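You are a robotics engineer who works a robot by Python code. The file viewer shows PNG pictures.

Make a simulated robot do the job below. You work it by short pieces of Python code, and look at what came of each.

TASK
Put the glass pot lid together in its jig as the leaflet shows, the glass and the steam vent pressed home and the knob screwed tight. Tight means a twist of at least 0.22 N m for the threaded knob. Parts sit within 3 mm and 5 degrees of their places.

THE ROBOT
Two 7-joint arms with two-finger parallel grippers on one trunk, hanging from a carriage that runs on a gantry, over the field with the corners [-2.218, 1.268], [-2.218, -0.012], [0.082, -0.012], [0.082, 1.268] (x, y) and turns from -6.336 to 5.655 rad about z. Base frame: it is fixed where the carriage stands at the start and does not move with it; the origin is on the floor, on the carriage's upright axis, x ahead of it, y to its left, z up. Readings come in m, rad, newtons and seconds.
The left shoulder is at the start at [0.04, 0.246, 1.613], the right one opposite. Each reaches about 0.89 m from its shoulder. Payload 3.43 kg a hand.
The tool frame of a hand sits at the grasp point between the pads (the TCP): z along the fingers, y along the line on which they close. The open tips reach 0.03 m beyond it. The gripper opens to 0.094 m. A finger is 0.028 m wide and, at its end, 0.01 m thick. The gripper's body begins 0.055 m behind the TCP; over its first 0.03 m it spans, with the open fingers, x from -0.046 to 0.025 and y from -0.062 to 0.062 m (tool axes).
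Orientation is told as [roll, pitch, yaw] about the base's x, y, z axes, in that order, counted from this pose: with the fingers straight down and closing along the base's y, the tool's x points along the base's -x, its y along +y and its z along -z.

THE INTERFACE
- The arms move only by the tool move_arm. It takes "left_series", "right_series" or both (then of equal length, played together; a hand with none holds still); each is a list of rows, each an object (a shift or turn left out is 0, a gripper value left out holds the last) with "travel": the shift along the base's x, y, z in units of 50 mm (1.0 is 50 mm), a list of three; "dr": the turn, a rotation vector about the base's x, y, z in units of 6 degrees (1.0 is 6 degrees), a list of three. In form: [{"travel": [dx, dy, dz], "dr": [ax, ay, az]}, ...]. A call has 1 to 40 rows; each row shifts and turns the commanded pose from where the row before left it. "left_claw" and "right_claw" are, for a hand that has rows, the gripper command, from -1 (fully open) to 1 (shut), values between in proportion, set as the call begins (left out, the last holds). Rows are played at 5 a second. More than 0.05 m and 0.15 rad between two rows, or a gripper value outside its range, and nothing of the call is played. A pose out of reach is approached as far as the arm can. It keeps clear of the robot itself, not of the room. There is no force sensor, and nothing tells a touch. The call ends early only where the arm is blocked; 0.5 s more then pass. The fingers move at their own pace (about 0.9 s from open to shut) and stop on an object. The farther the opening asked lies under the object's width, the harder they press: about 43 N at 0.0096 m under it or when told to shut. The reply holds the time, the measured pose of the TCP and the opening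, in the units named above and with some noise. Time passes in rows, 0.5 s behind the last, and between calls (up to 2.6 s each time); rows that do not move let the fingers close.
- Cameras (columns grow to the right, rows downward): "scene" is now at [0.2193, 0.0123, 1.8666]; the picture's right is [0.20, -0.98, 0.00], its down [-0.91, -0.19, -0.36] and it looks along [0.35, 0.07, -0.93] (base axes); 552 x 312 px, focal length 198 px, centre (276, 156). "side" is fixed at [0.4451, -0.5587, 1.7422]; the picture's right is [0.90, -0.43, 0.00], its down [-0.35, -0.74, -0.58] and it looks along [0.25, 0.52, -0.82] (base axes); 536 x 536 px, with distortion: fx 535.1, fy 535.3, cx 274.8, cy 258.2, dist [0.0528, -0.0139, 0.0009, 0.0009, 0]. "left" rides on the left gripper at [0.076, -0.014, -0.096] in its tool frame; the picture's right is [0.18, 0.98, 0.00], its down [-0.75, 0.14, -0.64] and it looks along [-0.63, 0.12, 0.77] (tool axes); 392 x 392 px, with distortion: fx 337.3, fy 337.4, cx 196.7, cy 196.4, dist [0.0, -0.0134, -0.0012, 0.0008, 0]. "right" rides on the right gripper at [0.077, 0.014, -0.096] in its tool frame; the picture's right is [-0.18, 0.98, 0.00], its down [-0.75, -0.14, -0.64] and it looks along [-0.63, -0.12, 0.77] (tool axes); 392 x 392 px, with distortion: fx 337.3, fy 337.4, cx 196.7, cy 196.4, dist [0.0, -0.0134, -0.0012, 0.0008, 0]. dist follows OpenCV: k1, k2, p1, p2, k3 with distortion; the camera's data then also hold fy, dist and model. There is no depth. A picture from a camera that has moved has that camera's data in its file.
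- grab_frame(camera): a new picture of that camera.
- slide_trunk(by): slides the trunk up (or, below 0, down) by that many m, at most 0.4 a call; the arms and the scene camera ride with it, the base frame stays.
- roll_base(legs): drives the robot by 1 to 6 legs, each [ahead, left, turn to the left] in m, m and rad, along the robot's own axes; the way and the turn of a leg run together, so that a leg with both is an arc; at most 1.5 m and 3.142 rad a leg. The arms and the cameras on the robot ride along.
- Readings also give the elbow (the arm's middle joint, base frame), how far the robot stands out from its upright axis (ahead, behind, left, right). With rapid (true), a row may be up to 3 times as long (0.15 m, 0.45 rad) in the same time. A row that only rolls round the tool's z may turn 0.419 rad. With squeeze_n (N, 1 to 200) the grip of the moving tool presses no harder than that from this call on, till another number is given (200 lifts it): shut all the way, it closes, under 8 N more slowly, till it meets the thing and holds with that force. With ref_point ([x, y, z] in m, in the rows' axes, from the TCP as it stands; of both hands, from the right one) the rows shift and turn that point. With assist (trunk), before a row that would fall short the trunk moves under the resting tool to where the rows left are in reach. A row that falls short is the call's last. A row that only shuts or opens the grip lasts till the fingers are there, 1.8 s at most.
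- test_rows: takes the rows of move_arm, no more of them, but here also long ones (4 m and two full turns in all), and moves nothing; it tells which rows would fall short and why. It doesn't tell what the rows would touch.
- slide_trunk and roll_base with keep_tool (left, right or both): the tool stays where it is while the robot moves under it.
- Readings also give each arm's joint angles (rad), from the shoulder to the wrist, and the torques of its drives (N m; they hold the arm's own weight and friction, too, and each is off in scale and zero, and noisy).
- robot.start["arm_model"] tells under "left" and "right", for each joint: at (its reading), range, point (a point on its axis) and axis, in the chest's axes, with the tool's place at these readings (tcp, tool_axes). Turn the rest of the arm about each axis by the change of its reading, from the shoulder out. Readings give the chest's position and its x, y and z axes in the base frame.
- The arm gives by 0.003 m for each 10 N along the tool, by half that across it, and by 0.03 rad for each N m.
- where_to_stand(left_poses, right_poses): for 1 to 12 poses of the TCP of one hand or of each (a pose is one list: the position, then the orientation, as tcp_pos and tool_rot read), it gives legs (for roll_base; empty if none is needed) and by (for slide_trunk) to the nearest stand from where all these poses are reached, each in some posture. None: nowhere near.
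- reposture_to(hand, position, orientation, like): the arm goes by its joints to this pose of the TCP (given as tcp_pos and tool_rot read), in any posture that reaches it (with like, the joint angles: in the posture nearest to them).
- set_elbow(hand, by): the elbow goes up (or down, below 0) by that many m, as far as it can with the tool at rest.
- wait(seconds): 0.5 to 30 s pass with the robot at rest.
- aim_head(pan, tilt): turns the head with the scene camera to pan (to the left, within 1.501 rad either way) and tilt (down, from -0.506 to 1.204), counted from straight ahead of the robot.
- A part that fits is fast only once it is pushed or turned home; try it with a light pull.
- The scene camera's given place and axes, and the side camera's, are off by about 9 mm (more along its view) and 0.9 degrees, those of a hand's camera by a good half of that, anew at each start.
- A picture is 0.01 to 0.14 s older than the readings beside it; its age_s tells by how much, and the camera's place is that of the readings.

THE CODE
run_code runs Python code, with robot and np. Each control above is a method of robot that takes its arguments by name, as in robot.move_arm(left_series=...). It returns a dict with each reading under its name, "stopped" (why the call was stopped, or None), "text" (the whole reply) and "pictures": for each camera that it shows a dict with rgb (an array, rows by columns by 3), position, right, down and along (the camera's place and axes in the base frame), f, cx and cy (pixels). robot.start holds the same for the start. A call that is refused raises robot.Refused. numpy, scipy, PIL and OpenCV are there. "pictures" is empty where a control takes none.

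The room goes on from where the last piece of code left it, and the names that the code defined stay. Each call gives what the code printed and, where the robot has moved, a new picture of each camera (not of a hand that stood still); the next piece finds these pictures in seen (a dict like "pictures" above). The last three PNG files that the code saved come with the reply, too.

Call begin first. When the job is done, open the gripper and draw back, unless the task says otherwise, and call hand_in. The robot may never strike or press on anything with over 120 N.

Request:
begin()

```text
The code runs in /workdir/runs/start0.
time: 0.0
left_tcp_pos: [0.5758, 0.2319, 1.1602]
left_tool_rot: [0.002, 0.001, 0.002]
left_grip_width: 0.0941
left_joint angles: [0.449, -0.009, -0.038, 1.285, 0.056, -1.733, -0.017]
left_joint torques: [15.99, -0.07, 0.78, 10.7, -0.09, -0.17, -0.18]
left_elbow: [0.2153, 0.2415, 1.3222]
right_tcp_pos: [0.5262, -0.2825, 1.1043]
right_tool_rot: [0.0, 0.001, 0.0]
right_grip_width: 0.094
right_joint angles: [0.283, 0.019, 0.087, 1.367, -0.066, -1.651, -0.023]
right_joint torques: [15.57, 1.18, 0.44, 9.64, -0.06, 0.06, -0.03]
right_elbow: [0.164, -0.2575, 1.2975]
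trunk travel left (down, up): [-0.766, 0.015]
robot x, y, heading: [0.0027, -0.0049, -0.003]
stands out: [0.623, 0.094, 0.304, 0.344]
chest position: [0.0003, 0.0004, 1.6134]
chest axes: [[1.0, 0.0, 0.0], [0.0, 1.0, 0.0], [0.0, 0.0, 1.0]]
head pan, tilt: [0.206, 1.201]
at 0 s; pictures: scene, right, left, side
```

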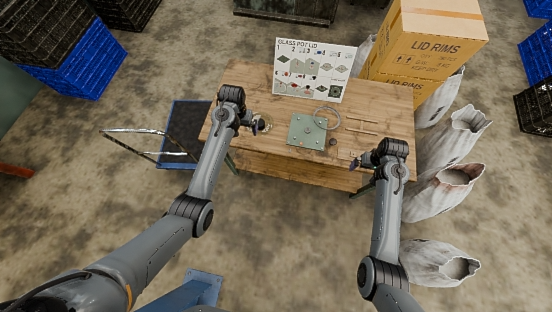

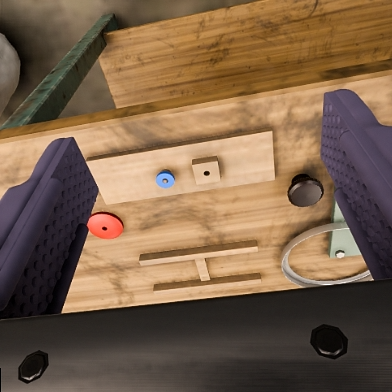

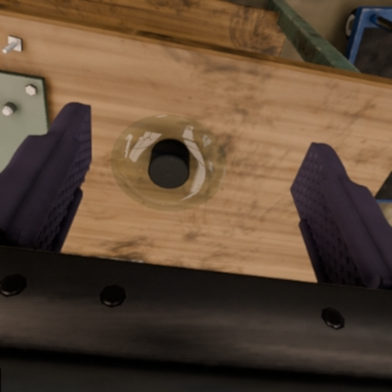

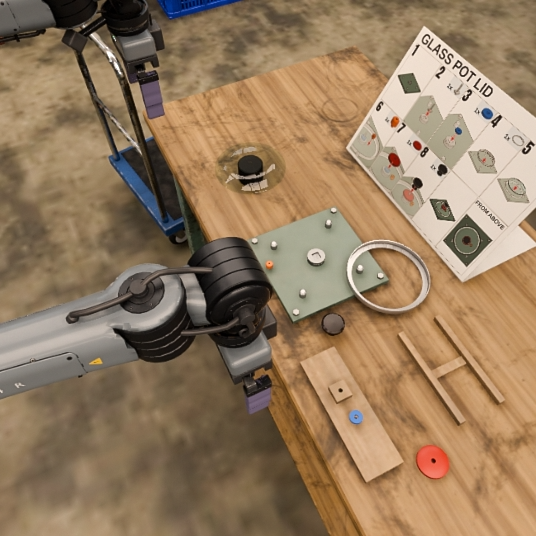

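```python
from PIL import Image
import os, json
print(os.getcwd())
print(robot.start.keys())
P=robot.start['pictures']
for k,v in P.items():
    print(k, {a:b for a,b in v.items() if a!='rgb'})
def up(rgb, name, box=None, s=3):
    im=Image.fromarray(np.asarray(rgb).astype(np.uint8))
    if box: im=im.crop(box)
    im=im.resize((int(im.width*s),int(im.height*s)),Image.LANCZOS)
    im.save(name)
up(P['side']['rgb'],'a.png',(336,10,536,300),5)
up(P['scene']['rgb'],'b.png',(200,20,430,200),5)
up(P['side']['rgb'],'c.png',(200,120,520,500),3.5)
print(robot.start['arm_model'])
```

```text
/workdir/runs/start0
dict_keys(['stopped', 'text', 'time', 'left_tcp_pos', 'left_tool_rot', 'left_grip_width', 'left_joint angles', 'left_joint torques', 'left_elbow', 'right_tcp_pos', 'right_tool_rot', 'right_grip_width', 'right_joint angles', 'right_joint torques', 'right_elbow', 'trunk travel left (down, up)', 'robot x, y, heading', 'stands out', 'chest position', 'chest axes', 'head pan, tilt', 'pictures', 'arm_model'])
scene {'position': array([0.2193, 0.0123, 1.8666]), 'right': array([ 0.2037, -0.979 ,  0.    ]), 'down': array([-0.9125, -0.1898, -0.3624]), 'along': array([ 0.3548,  0.0738, -0.932 ]), 'f': 198.5, 'cx': 276.0, 'cy': 156.0, 'age_s': 0.106}
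right {'position': array([ 0.4483, -0.2675,  1.2004]), 'right': array([ 1.848e-01,  9.828e-01, -9.000e-04]), 'down': array([ 0.7528, -0.141 ,  0.643 ]), 'along': array([ 0.6317, -0.1195, -0.766 ]), 'f': 337.3, 'cx': 196.7, 'cy': 196.4, 'fy': 337.4, 'dist': array([ 0.    , -0.0134, -0.0012,  0.0008,  0.    ]), 'model': 'radial', 'age_s': 0.107}
left {'position': array([0.5   , 0.2181, 1.2558]), 'right': array([-1.864e-01,  9.825e-01, -8.000e-04]), 'down': array([0.7526, 0.1432, 0.6427]), 'along': array([ 0.6315,  0.1192, -0.7661]), 'f': 337.3, 'cx': 196.7, 'cy': 196.4, 'fy': 337.4, 'dist': array([ 0.    , -0.0134, -0.0012,  0.0008,  0.    ]), 'model': 'radial', 'age_s': 0.096}
side {'position': array([ 0.4451, -0.5587,  1.7422]), 'right': array([ 0.9023, -0.431 ,  0.    ]), 'down': array([-0.3523, -0.7374, -0.5763]), 'along': array([ 0.2484,  0.52  , -0.8172]), 'f': 535.1, 'cx': 274.8, 'cy': 258.2, 'fy': 535.3, 'dist': array([ 0.0528, -0.0139,  0.0009,  0.0009,  0.    ]), 'model': 'radial', 'age_s': 0.1}
{'left': {'at': [0.44907, -0.00838, -0.0377, 1.28439, 0.05515, -1.73364, -0.01676], 'range': [[-1.15192, 2.96706], [-0.40143, 2.56563], [-2.56563, 2.56563], [0.03491, 2.51327], [-1.46608, 1.46608], [-2.00713, 2.00713], [-3.00197, 3.00197]], 'point': [[0.04, 0.1732, 0.0], [0.04, 0.2462, 0.0], [0.0841, 0.2453, -0.0915], [0.2152, 0.2422, -0.2916], [0.4994, 0.2314, -0.2766], [0.5765, 0.2327, -0.2639], [0.5765, 0.2327, -0.3189]], 'axis': [[0.0, -1.0, 0.0], [0.9008, 0.0, 0.4342], [-0.4342, 0.0083, 0.9008], [-0.0376, -0.9993, -0.0089], [-0.1622, -0.0027, 0.9868], [0.0168, -0.9999, 0.0], [0.0, 0.0, 1.0]], 'slides': [False, False, False, False, False, False, False], 'tcp': [0.5765, 0.2327, -0.4539], 'tool_axes': [[-1.0, -0.0001, 0.0], [-0.0001, 1.0, 0.0], [0.0, 0.0, -1.0]]}, 'right':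 {'at': [0.28257, 0.01955, 0.08657, 1.36729, -0.06702, -1.65056, -0.02182], 'range': [[-1.15192, 2.96706], [-0.40143, 2.56563], [-2.56563, 2.56563], [0.03491, 2.51327], [-1.46608, 1.46608], [-2.00713, 2.00713], [-3.00197, 3.00197]], 'point': [[0.04, -0.1732, 0.0], [0.04, -0.2462, 0.0], [0.0683, -0.2482, -0.0976], [0.1644, -0.2555, -0.3165], [0.4479, -0.2807, -0.3252], [0.5258, -0.2824, -0.319], [0.5258, -0.2824, -0.374]], 'axis': [[0.0, -1.0, 0.0], [-0.9603, 0.0, -0.2789], [0.2788, -0.0196, -0.9601], [-0.0885, -0.9961, -0.0054], [0.0797, -0.0017, -0.9968], [-0.0219, -0.9998, 0.0], [0.0001, 0.0, -1.0]], 'slides': [False, False, False, False, False, False, False], 'tcp': [0.5258, -0.2824, -0.509], 'tool_axes': [[-1.0, 0.0, -0.0001], [0.0, 1.0, 0.0], [0.0001, 0.0, -1.0]]}}
at 0 s; pictures: a.png, b.png, c.png
```

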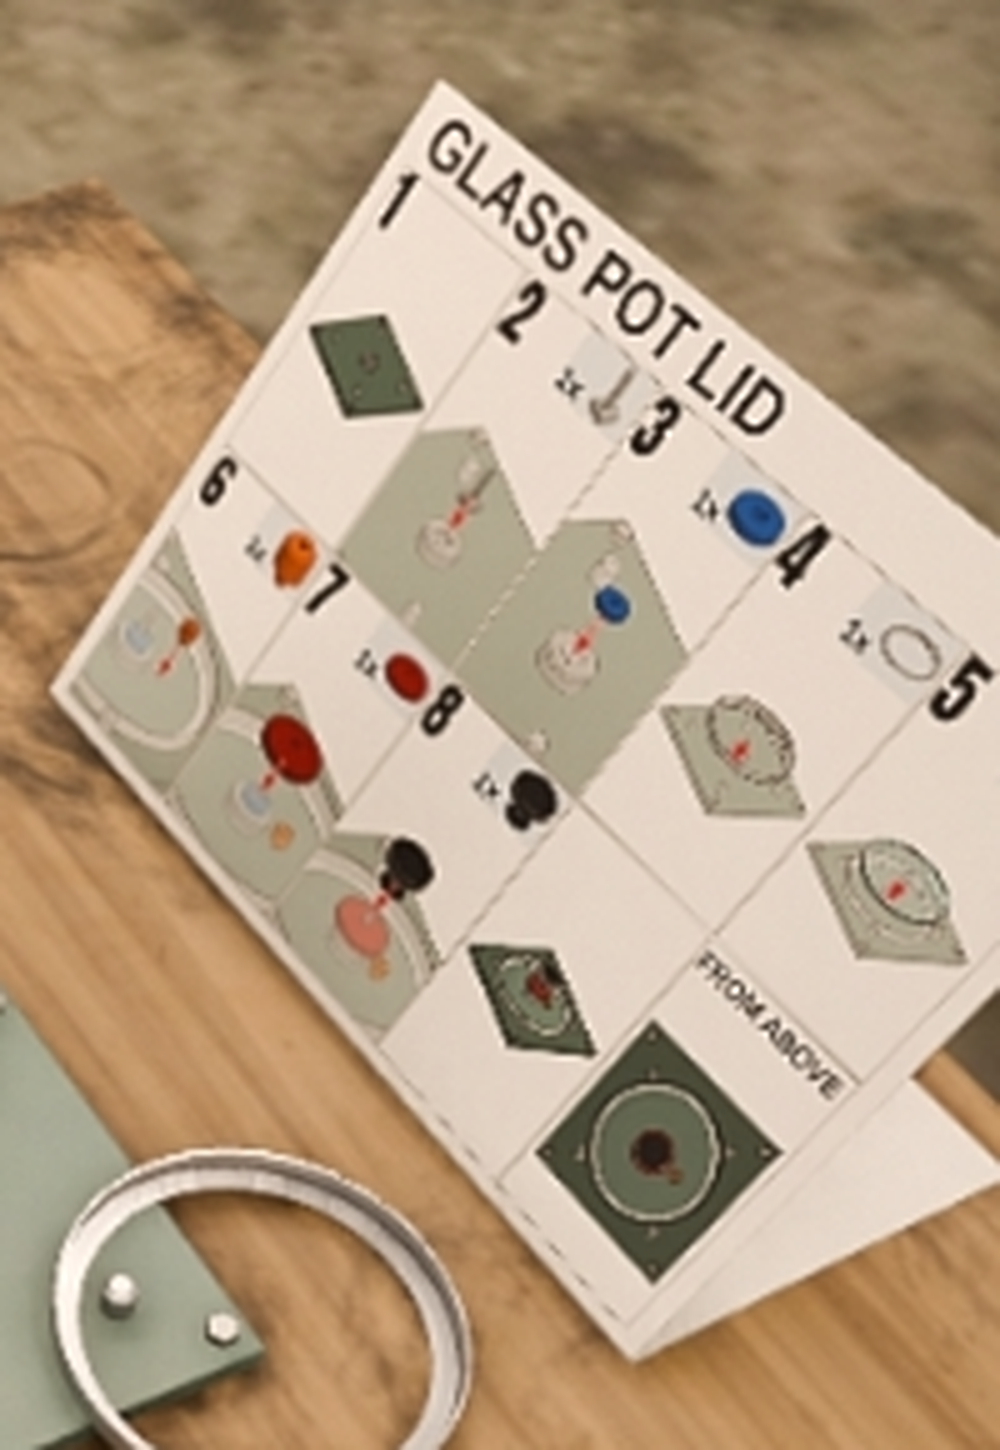

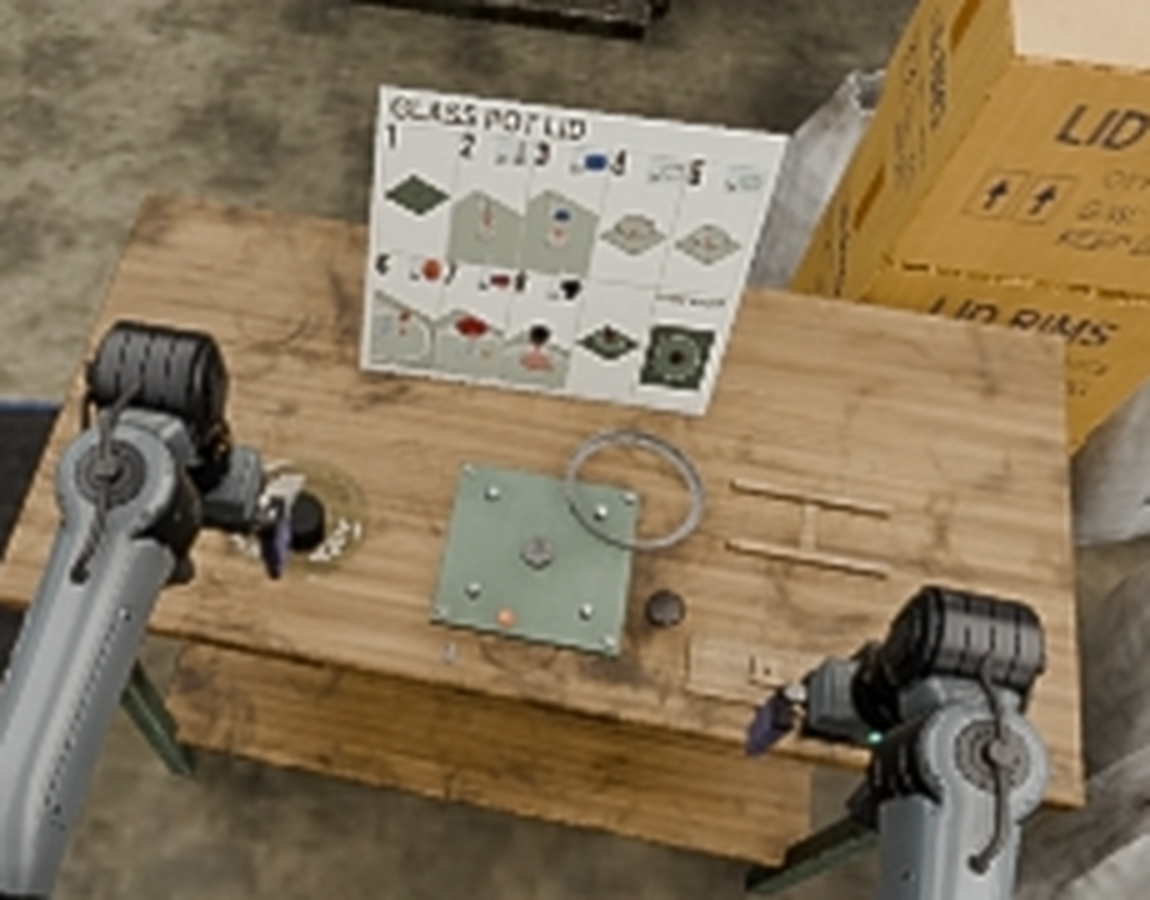

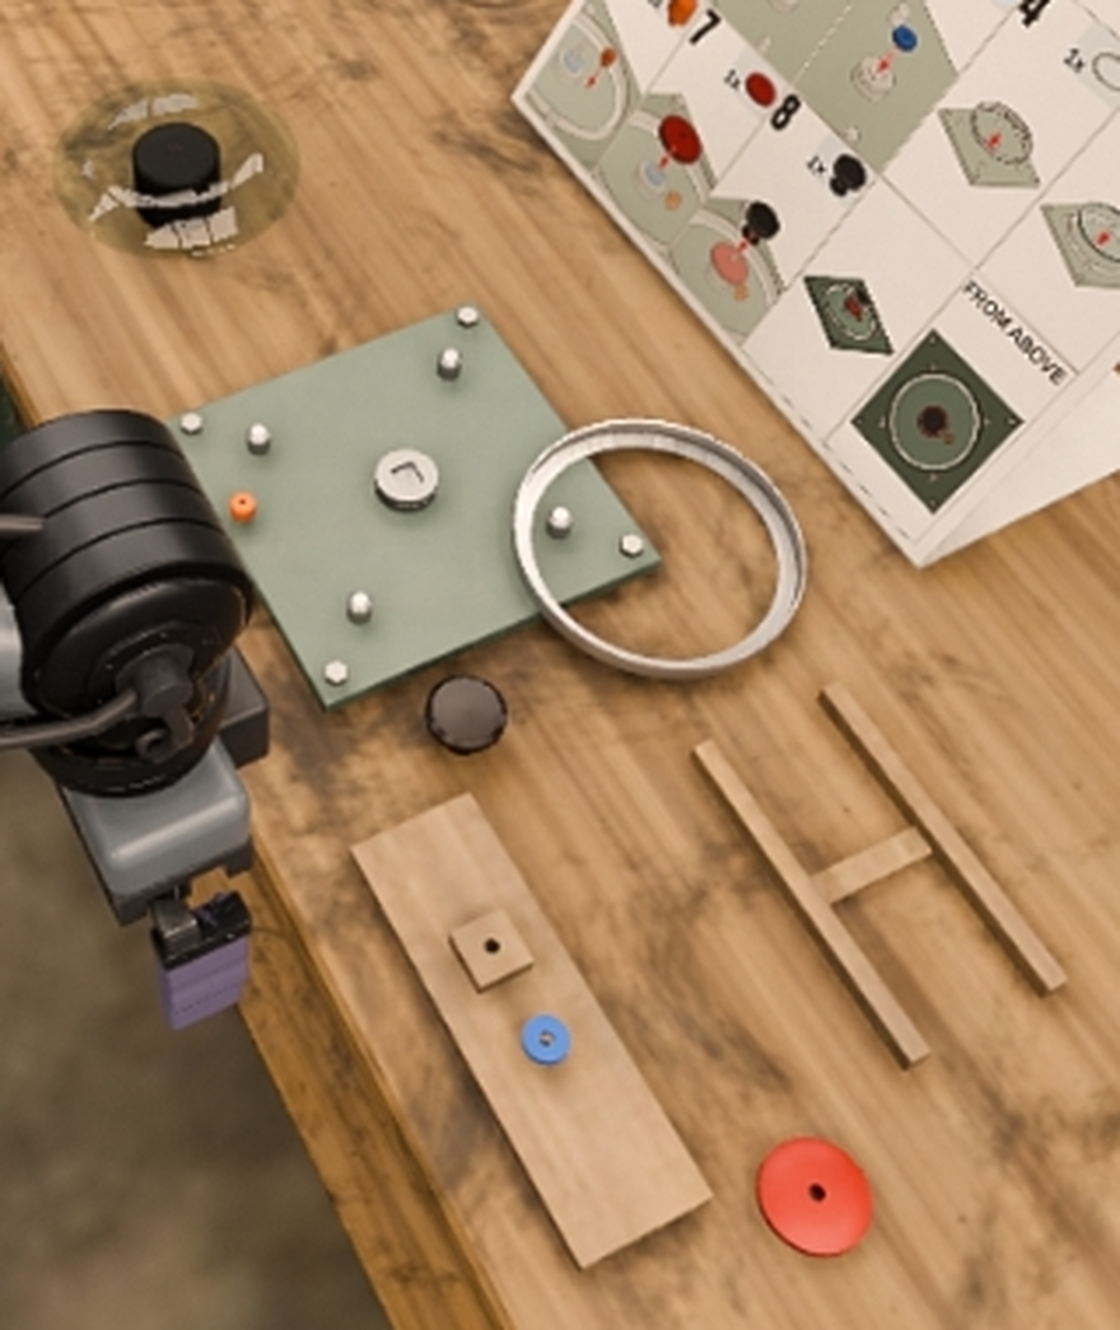

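```python
import cv2
from scipy.spatial.transform import Rotation as Rot
def Kof(p): 
    return np.array([[p['f'],0,p['cx']],[0,p.get('fy',p['f']),p['cy']],[0,0,1.]]), np.array(p.get('dist',np.zeros(5)),float)
def Rof(p):
    R=np.array([p['right'],p['down'],p['along']],float).T
    U,S,Vt=np.linalg.svd(R); return U@Vt
def ray(p,u,v):
    K,d=Kof(p)
    n=cv2.undistortPoints(np.array([[[u,v]]],float),K,d)[0,0]
    r=Rof(p)@np.array([n[0],n[1],1.]); return np.array(p['position'],float), r/np.linalg.norm(r)
def onz(p,u,v,z):
    o,r=ray(p,u,v); return o+r*(z-o[2])/r[2]
def proj(p,X):
    K,d=Kof(p); X=np.atleast_2d(np.array(X,float))
    Xc=(X-p['position'])@Rof(p)
    uv,_=cv2.projectPoints(Xc,np.zeros(3),np.zeros(3),K,d)
    return uv[:,0,:].squeeze()
def tri(obs):
    A=np.zeros((3,3));b=np.zeros(3)
    for p,u,v in obs:
        o,r=ray(p,u,v); M=np.eye(3)-np.outer(r,r); A+=M;b+=M@o
    X=np.linalg.solve(A,b)
    return X,[np.round(proj(p,X)-[u,v],1) for p,u,v in obs]
np.set_printoptions(precision=4,suppress=True)
S=P['side'];Rr=P['right'];L=P['left'];Sc=P['scene']
print('blue',tri([(S,356,417),(Rr,165,180)]))
print('block hole',tri([(S,340.5,390),(Rr,206.5,173)]))
print('red',tri([(S,433.5,460.5),(Rr,104.5,228)]))
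print('knob',tri([(S,333,324),(Rr,305,192)]))
print('glass stand',tri([(S,250.5,163),(L,169,171)]))
print('jig bolt',tri([(S,254.5,241),(L,31,90)]))
print('jig pin',tri([(S,274,244),(L,9,109)]))
up(L['rgb'],'a.png',(0,0,260,260),4)
up(Rr['rgb'],'b.png',(70,110,392,320),4)
```

```text
blue (array([ 0.6905, -0.3508,  0.8703]), [array([-0.6,  1.8]), array([1.8, 1.7])])
block hole (array([ 0.6918, -0.2991,  0.8666]), [array([-0.4,  1.7]), array([1.8, 1.5])])
red (array([ 0.7674, -0.4598,  0.8597]), [array([-0.9,  2.6]), array([2.2, 1.9])])
knob (array([ 0.7445, -0.181 ,  0.8642]), [array([0.1, 0.4]), array([0.6, 0.2])])
glass stand (array([0.7616, 0.231 , 0.8984]), [array([-0.6,  0.9]), array([0.3, 1.7])])
jig bolt (array([0.6929, 0.0543, 0.8687]), [array([ 0.4, -0.4]), array([-0.2, -1. ])])
jig pin (array([0.7225, 0.0266, 0.8729]), [array([-0.2,  0.2]), array([0.1, 0.4])])
at 0 s; pictures: a.png, b.png
```

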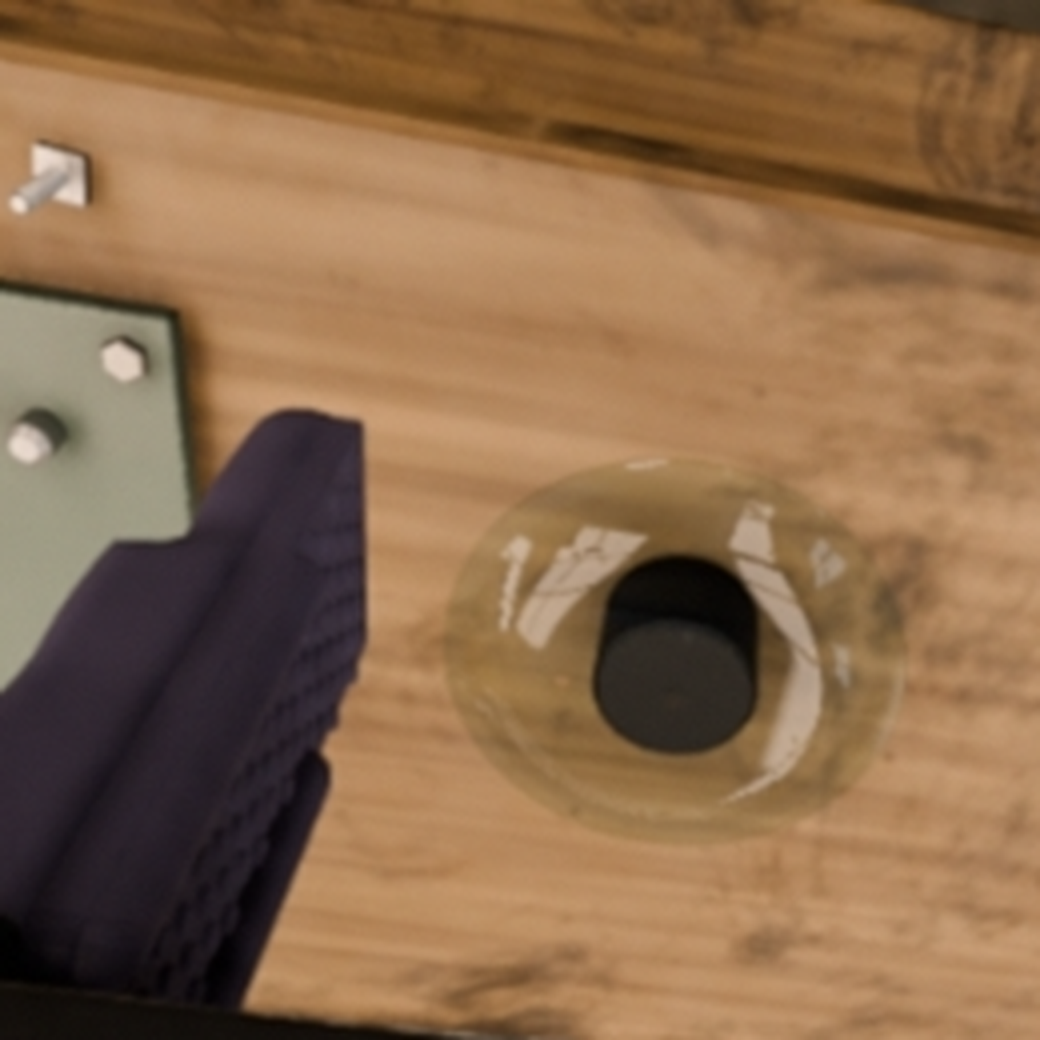

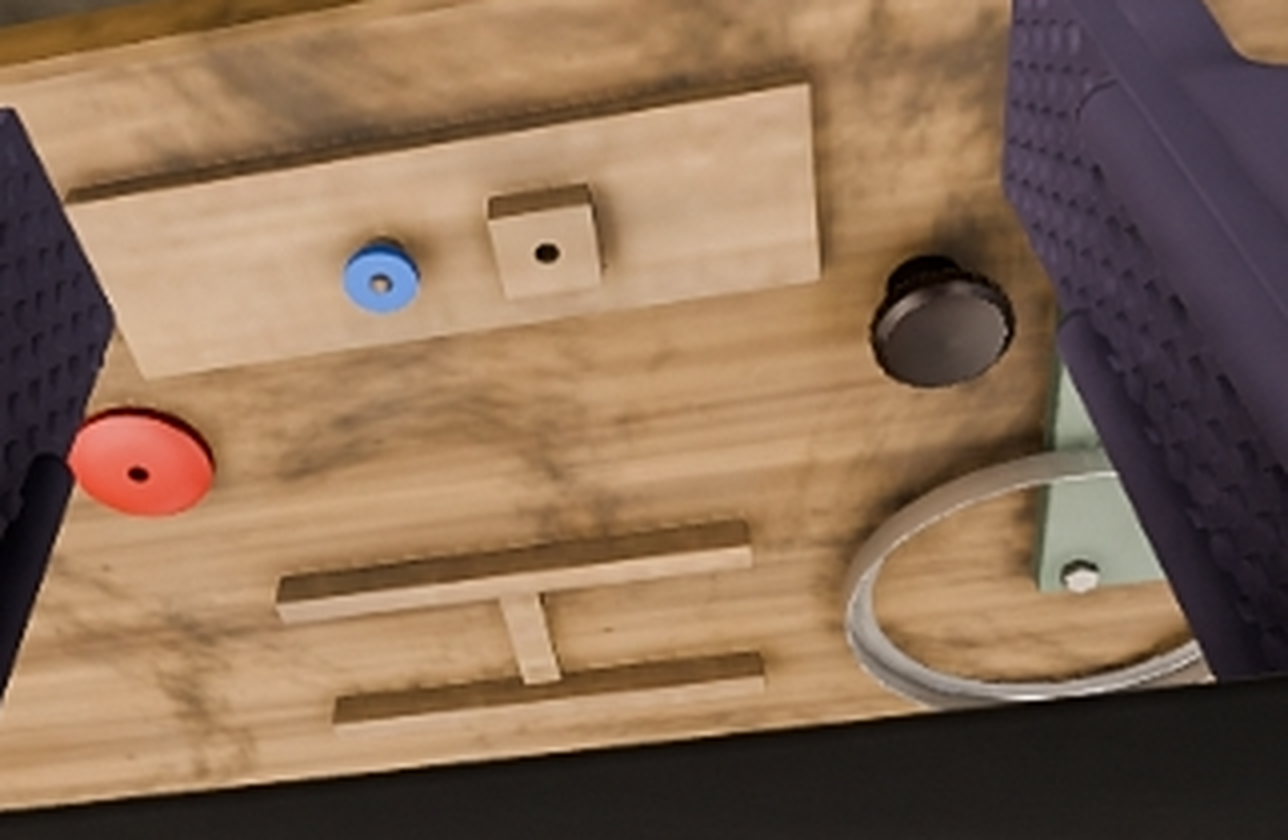

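```python
R0=np.diag([-1.,1,-1])
def rpy2R(r): return Rot.from_euler('xyz',r).as_matrix()@R0
def R2rpy(R): return Rot.from_matrix(R@R0.T).as_euler('xyz')
last=robot.start
def upd(r):
    global last
    last=r
    if r.get('stopped'): print('STOPPED:',r['stopped'])
    return r
print(robot.where_to_stand(left_poses=[[0.76,0.23,0.88,0,0,0],[0.78,-0.04,0.87,0,0,0],[0.66,0.04,0.87,0,0,0]], right_poses=[[0.78,-0.04,0.87,0,0,0],[0.77,-0.46,0.86,0,0,0],[0.88,-0.15,0.87,0,0,0]])['text'])
r=upd(robot.slide_trunk(by=-0.25,keep_tool='both'))
print(r['text'])
```

```text
legs: None
by: None
time: 0.8
left_tcp_pos: [0.5759, 0.2318, 1.1604]
left_tool_rot: [0.002, 0.001, 0.002]
left_grip_width: 0.0941
left_joint angles: [0.452, -0.007, -0.042, 1.302, 0.063, -1.754, -0.023]
left_joint torques: [15.96, 0.04, 0.61, 10.43, 0.01, 0.03, -0.17]
left_elbow: [0.2151, 0.2404, 1.3169]
left hand out of reach, approached as far as the arm can: row 1
right_tcp_pos: [0.5261, -0.2824, 1.1043]
right_tool_rot: [0.0, 0.001, 0.0]
right_grip_width: 0.094
right_joint angles: [0.283, 0.019, 0.077, 1.389, -0.023, -1.672, -0.058]
right_joint torques: [16.54, 1.8, 0.45, 9.34, -0.15, 0.07, 0.04]
right_elbow: [0.166, -0.2552, 1.2883]
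trunk travel left (down, up): [-0.757, 0.024]
robot x, y, heading: [0.0027, -0.0049, -0.003]
stands out: [0.623, 0.094, 0.304, 0.344]
chest position: [0.0005, -0.0007, 1.6064]
chest axes: [[1.0, 0.0, 0.0], [0.0, 1.0, 0.0], [0.0, 0.0, 1.0]]
head pan, tilt: [0.206, 1.201]
at 1 s; pictures: scene, side
```

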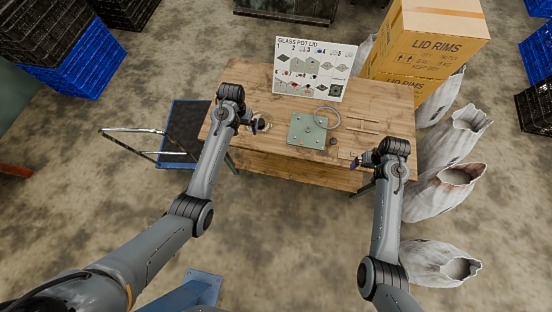

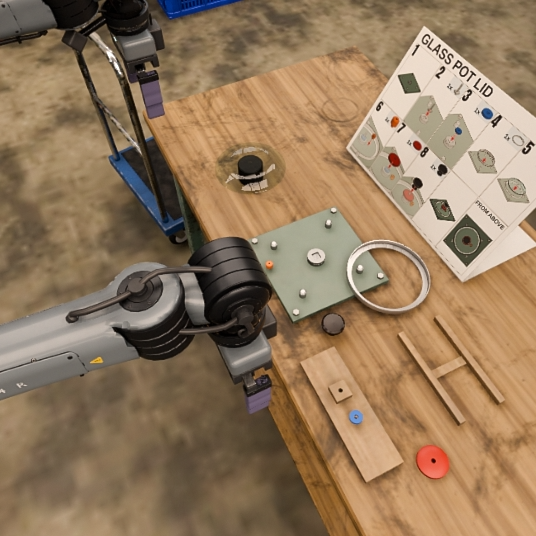

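```python
AM=robot.start['arm_model']
def fk_chest(h,q):
    m=AM[h]; T=np.eye(4); pts=[]
    for i in range(7):
        a=np.array(m['axis'][i]);a=a/np.linalg.norm(a);p=np.array(m['point'][i])
        pts.append(T[:3,:3]@p+T[:3,3])
        R=Rot.from_rotvec(a*(q[i]-m['at'][i])).as_matrix()
        Ti=np.eye(4);Ti[:3,:3]=R;Ti[:3,3]=p-R@p
        T=T@Ti
    return T[:3,:3]@np.array(m['tcp'])+T[:3,3], T[:3,:3]@np.array(m['tool_axes']).T, np.array(pts)
for h in ['left','right']:
    p,R,pts=fk_chest(h,last[h+'_joint angles']); print(p+last['chest position'],R2rpy(R))
for name,kw in [
 ('R jig',dict(right_poses=[[0.78,-0.04,0.87,0,0,0],[0.78,-0.04,1.0,0,0,0]])),
 ('R jig+parts',dict(right_poses=[[0.78,-0.04,0.87,0,0,0],[0.77,-0.46,0.86,0,0,0],[0.88,-0.15,0.87,0,0,0],[0.66,0.05,0.87,0,0,0]])),
 ('L jig',dict(left_poses=[[0.78,-0.04,0.87,0,0,0],[0.76,0.23,0.88,0,0,0]])),
 ('both jig',dict(left_poses=[[0.78,-0.04,0.87,0,0,0]],right_poses=[[0.78,-0.04,0.87,0,0,0]])),
 ]:
    print(name,robot.where_to_stand(**kw)['text'])
```

```text
[0.5772 0.2318 1.1604] [ 0.0007 -0.0002 -0.0019]
[ 0.5267 -0.2825  1.1055] [ 0.0009 -0.0007  0.0016]
R jig legs: [[0.0823, 0.075, 0.0], [0.0, 0.0, 0.524]]
by: -0.4
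R jig+parts legs: [[0.0823, -0.0091, 0.0], [0.0, 0.0, 1.047]]
by: -0.5
L jig legs: [[0.0823, -0.0091, 0.0], [0.0, 0.0, -1.047]]
by: -0.3
both jig legs: None
by: None
at 1 s; pictures: scene, side
```

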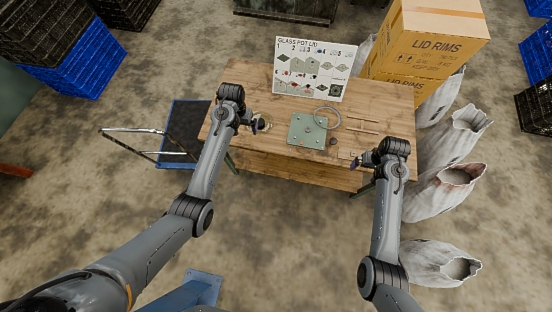

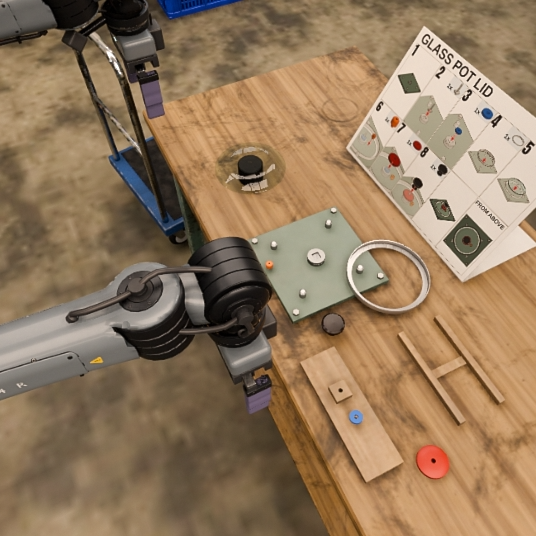

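```python
r=upd(robot.roll_base(legs=[[0.078,0.0,0.0],[0,0,0.785]]))
print(r['text'])
```

```text
time: 3.8
left_tcp_pos: [0.3231, 0.5729, 1.1589]
left_tool_rot: [-0.003, 0.001, 0.784]
left_grip_width: 0.0941
left_joint angles: [0.452, -0.009, -0.038, 1.302, 0.063, -1.754, -0.024]
left_joint torques: [16.29, -0.27, -0.21, 10.47, 0.0, -0.21, -0.14]
left_elbow: [0.0606, 0.3248, 1.3126]
right_tcp_pos: [0.6497, 0.1724, 1.1037]
right_tool_rot: [-0.001, 0.003, 0.783]
right_grip_width: 0.094
right_joint angles: [0.283, 0.021, 0.075, 1.388, -0.023, -1.672, -0.056]
right_joint torques: [15.44, 0.74, 0.97, 9.91, -0.06, 0.05, -0.05]
right_elbow: [0.3774, -0.0658, 1.2873]
trunk travel left (down, up): [-0.759, 0.022]
robot x, y, heading: [0.0807, -0.0022, 0.784]
stands out: [0.623, 0.094, 0.304, 0.344]
chest position: [0.0779, 0.0001, 1.6069]
chest axes: [[0.7078, 0.7064, 0.0], [-0.7064, 0.7078, 0.0003], [0.0002, -0.0003, 1.0]]
head pan, tilt: [0.206, 1.201]
at 4 s; pictures: scene, right, left, side
```

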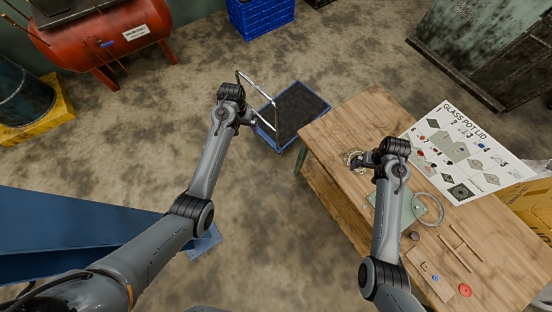

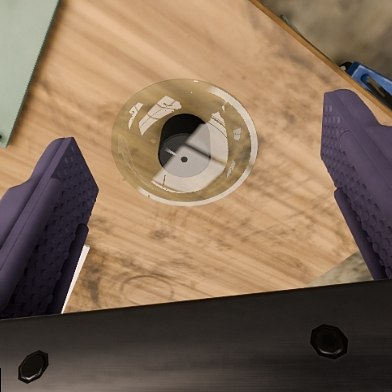

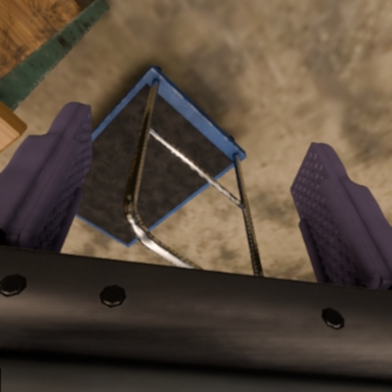

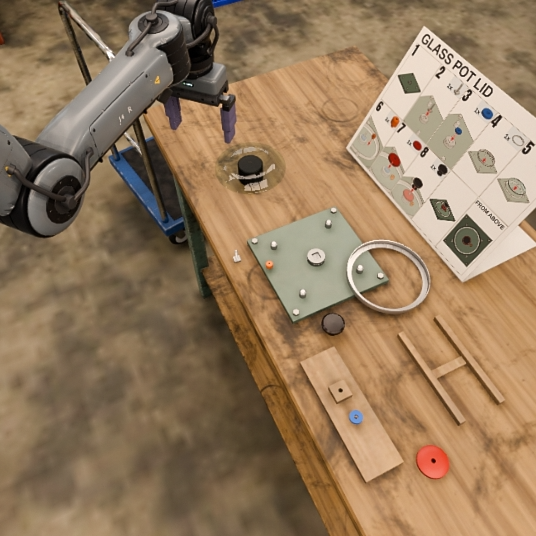

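```python
G0=seen['right']; S0=seen['side']
up(G0['rgb'],'a.png',(100,65,270,220),6)
def pose(h='right',r=None):
    r=r or last
    return np.array(r[h+'_tcp_pos'],float), rpy2R(r[h+'_tool_rot'])
def mkrows(p0,Ra,p1,Rb,v=0.04,w=0.12,nmin=1):
    d=np.array(p1)-p0; rv=Rot.from_matrix(Rb@Ra.T).as_rotvec()
    n=int(max(nmin,np.ceil(np.linalg.norm(d)/v),np.ceil(np.linalg.norm(rv)/w)))
    return [dict(travel=list(map(float,d/n/0.05)),dr=list(map(float,rv/n/np.radians(6)))) for i in range(n)]
def st(h='right'):
    print(h,'t',last['time'],'p',np.array(last[h+'_tcp_pos']),'rpy',np.degrees(last[h+'_tool_rot']).round(1),'w',last[h+'_grip_width'],'q',last[h+'_joint angles'],'elb',last[h+'_elbow'],'chest',last['chest position'])
def warn(r):
    for l in r['text'].split('\n'):
        if any(k in l for k in ['reach','block','short','stopp','back']): print('!!',l)
def test(p1,Rb=None,h='right'):
    p0,Ra=pose(h); Rb=Ra if Rb is None else Rb
    print(robot.test_rows(**{h+'_series':mkrows(p0,Ra,p1,Rb)[:40]})['text'])
def D(yaw=0,pitch=0,roll=0): return rpy2R(np.radians([roll,pitch,yaw]))
test([0.72,0.0,1.10],D(0))
test([0.80,-0.03,1.15],D(0,-30))
print(robot.move_arm.__doc__)
```

```text
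every row is in reach
every row is in reach
None
at 4 s; pictures: scene, side, a.png
```

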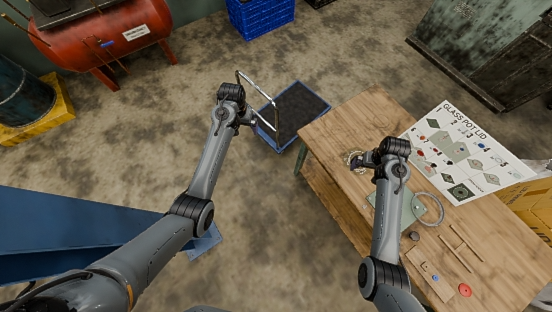

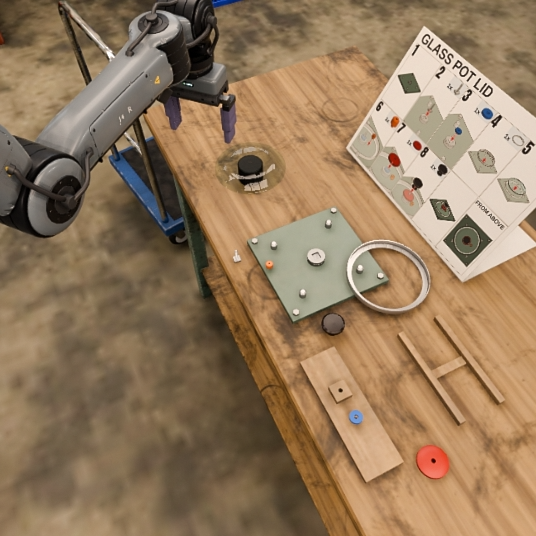

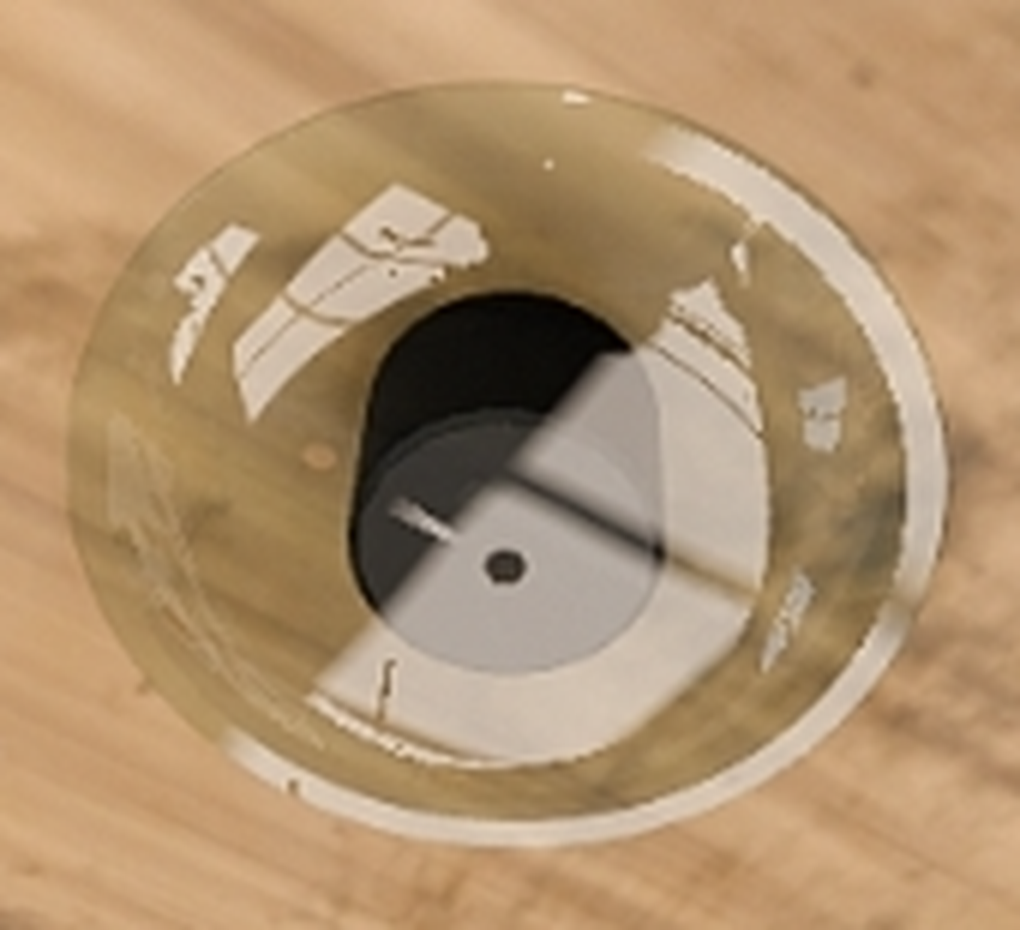

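```python
for n,a,b in [('TL',(424,26),(276,37)),('BL',(346,148),(272,94)),('BR',(463,282),(341,103))]:
    print(n,tri([(S,*a),(Sc,*b)]))
def go(p1,Rb=None,h='right',v=0.04,w=0.12,claw=None,nmin=1,hold=0,**kw):
    p0,Ra=pose(h); Rb=Ra if Rb is None else Rb
    rows=mkrows(p0,Ra,p1,Rb,v,w,nmin)+[dict(travel=[0,0,0],dr=[0,0,0])]*hold
    for i in range(0,len(rows),40):
        a={h+'_series':rows[i:i+40]}
        if claw is not None: a[h+'_claw']=claw
        r=upd(robot.move_arm(**a,**kw)); warn(r)
        if r['stopped']: break
    return r
r=go([0.78,0.0,1.10],D(0,-10))
st(); print(r['text'])
```

```text
TL (array([1.1335, 0.2026, 1.1391]), [array([ 0.8, -1.1]), array([-0. ,  0.5])])
BL (array([0.9856, 0.1965, 0.8818]), [array([-0.4,  0.5]), array([-0. , -0.2])])
BR (array([ 0.9995, -0.2174,  0.8881]), [array([-0.3,  0.3]), array([ 0. , -0.1])])
right t 5.6 p [ 0.7797 -0.0008  1.1009] rpy [  0.2 -10.2  -0.2] w 0.094 q [0.246, 0.154, 0.4, 1.365, 0.208, -1.482, 0.155] elb [0.404, -0.1174, 1.2878] chest [0.078, 0.0001, 1.6069]
time: 5.6
left_tcp_pos: [0.3234, 0.5727, 1.1589]
left_tool_rot: [-0.001, 0.001, 0.784]
left_grip_width: 0.0941
left_joint angles: [0.452, -0.007, -0.04, 1.302, 0.065, -1.754, -0.023]
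left_joint torques: [16.25, -0.1, 0.08, 10.66, 0.02, -0.18, -0.16]
left_elbow: [0.0606, 0.3248, 1.3126]
right_tcp_pos: [0.7797, -0.0008, 1.1009]
right_tool_rot: [0.003, -0.178, -0.003]
right_grip_width: 0.094
right_joint angles: [0.246, 0.154, 0.4, 1.365, 0.208, -1.482, 0.155]
right_joint torques: [13.77, 8.57, 1.03, 9.69, 0.02, 0.23, -0.04]
right_elbow: [0.404, -0.1174, 1.2878]
right joints allow a turn about the tool's z of: [5.236, -5.236]
trunk travel left (down, up): [-0.759, 0.022]
robot x, y, heading: [0.0807, -0.0022, 0.784]
stands out: [0.623, 0.094, 0.304, 0.551]
chest position: [0.078, 0.0001, 1.6069]
chest axes: [[0.7079, 0.7064, 0.0001], [-0.7064, 0.7079, 0.0001], [0.0, -0.0001, 1.0]]
head pan, tilt: [0.206, 1.201]
at 6 s; pictures: scene, right, side
```

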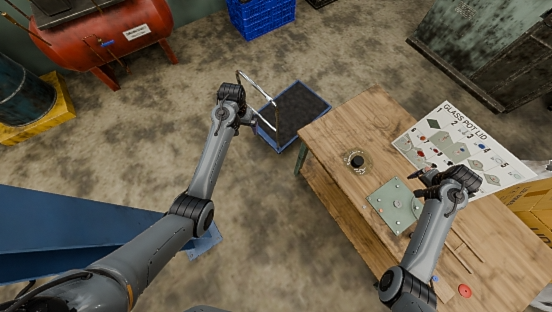

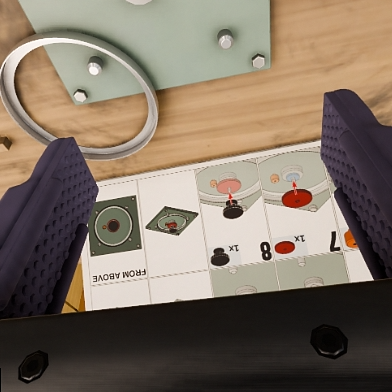

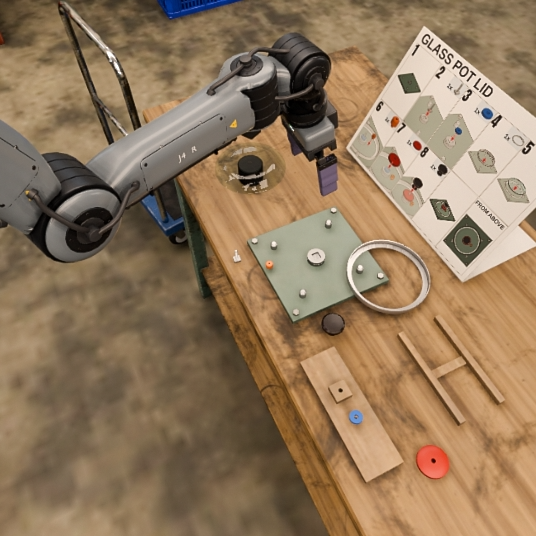

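```python
r=go([0.86,0.0,1.08],D(0,-35))
r=upd(robot.slide_trunk(by=-0.18,keep_tool='right')); warn(r); st(); st('left')
test([0.96,0.06,1.05],D(0,-35))
test([0.96,-0.1,1.05],D(0,-35))
```

```text
right t 10.0 p [0.8599 0.0009 1.0821] rpy [ -0.3 -34.8   0.6] w 0.094 q [0.267, 0.321, 0.26, 1.609, 0.309, -1.408, 0.176] elb [0.4423, -0.1488, 1.1307] chest [0.0782, 0.0002, 1.4274]
left t 10.0 p [0.3242 0.5716 0.9798] rpy [-0.1  0.  45. ] w 0.0941 q [0.45, -0.009, -0.031, 1.297, 0.028, -1.747, 0.003] elb [0.0629, 0.3205, 1.1368] chest [0.0782, 0.0002, 1.4274]
every row is in reach
every row is in reach
at 10 s; pictures: scene, right, left, side
```

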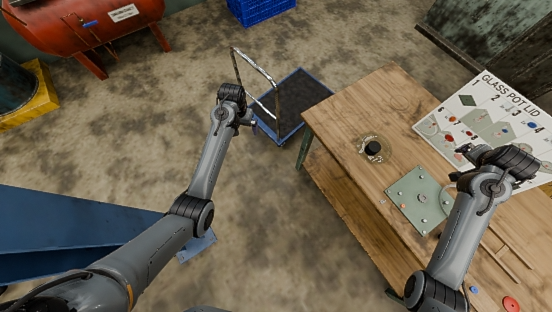

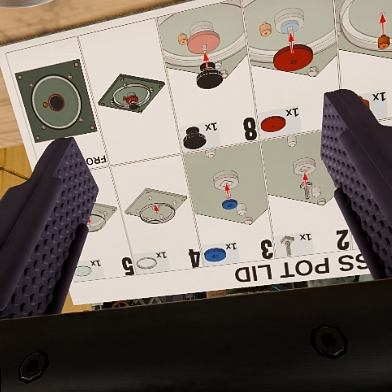

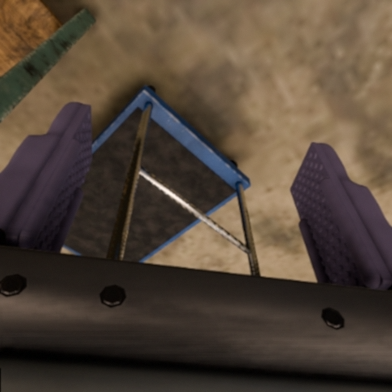

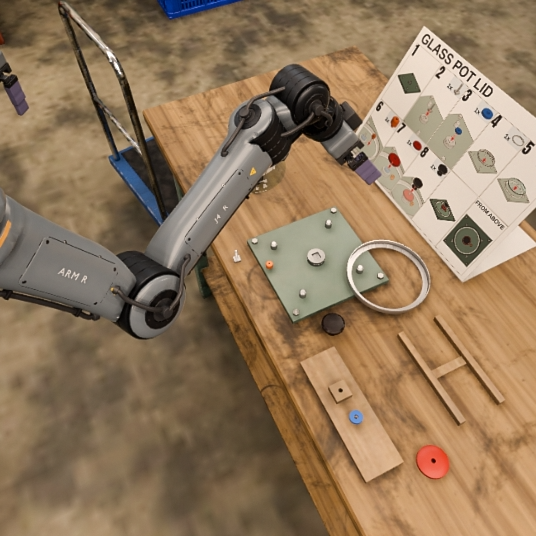

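```python
def grab(c='right'):
    r=robot.grab_frame(camera=c); return r['pictures'][c]
LF=[]
for i,(pp,pt) in enumerate([([0.985,0.09,1.06],-35),([0.985,-0.09,1.06],-35),([0.95,-0.10,0.99],-28),([0.95,0.10,0.99],-28)]):
    go(pp,D(0,pt)); g=grab(); LF.append(g)
def rot180(g): return np.asarray(g['rgb'])[::-1,::-1]
up(rot180(LF[0]),'a.png',(0,80,392,392),3.5)
up(rot180(LF[1]),'b.png',(0,80,392,392),3.5)
up(np.vstack([rot180(LF[2])[170:],rot180(LF[3])[170:]]),'c.png',None,3.3)
st()
```

```text
right t 15.6 p [0.9514 0.1018 0.9921] rpy [ -0.2 -28.2  -0.2] w 0.094 q [0.827, 0.3, 0.124, 0.583, 0.232, -0.998, 0.283] elb [0.5364, -0.0381, 1.2321] chest [0.0781, 0.0, 1.4273]
at 16 s; pictures: scene, right, side, a.png, b.png, c.png
```

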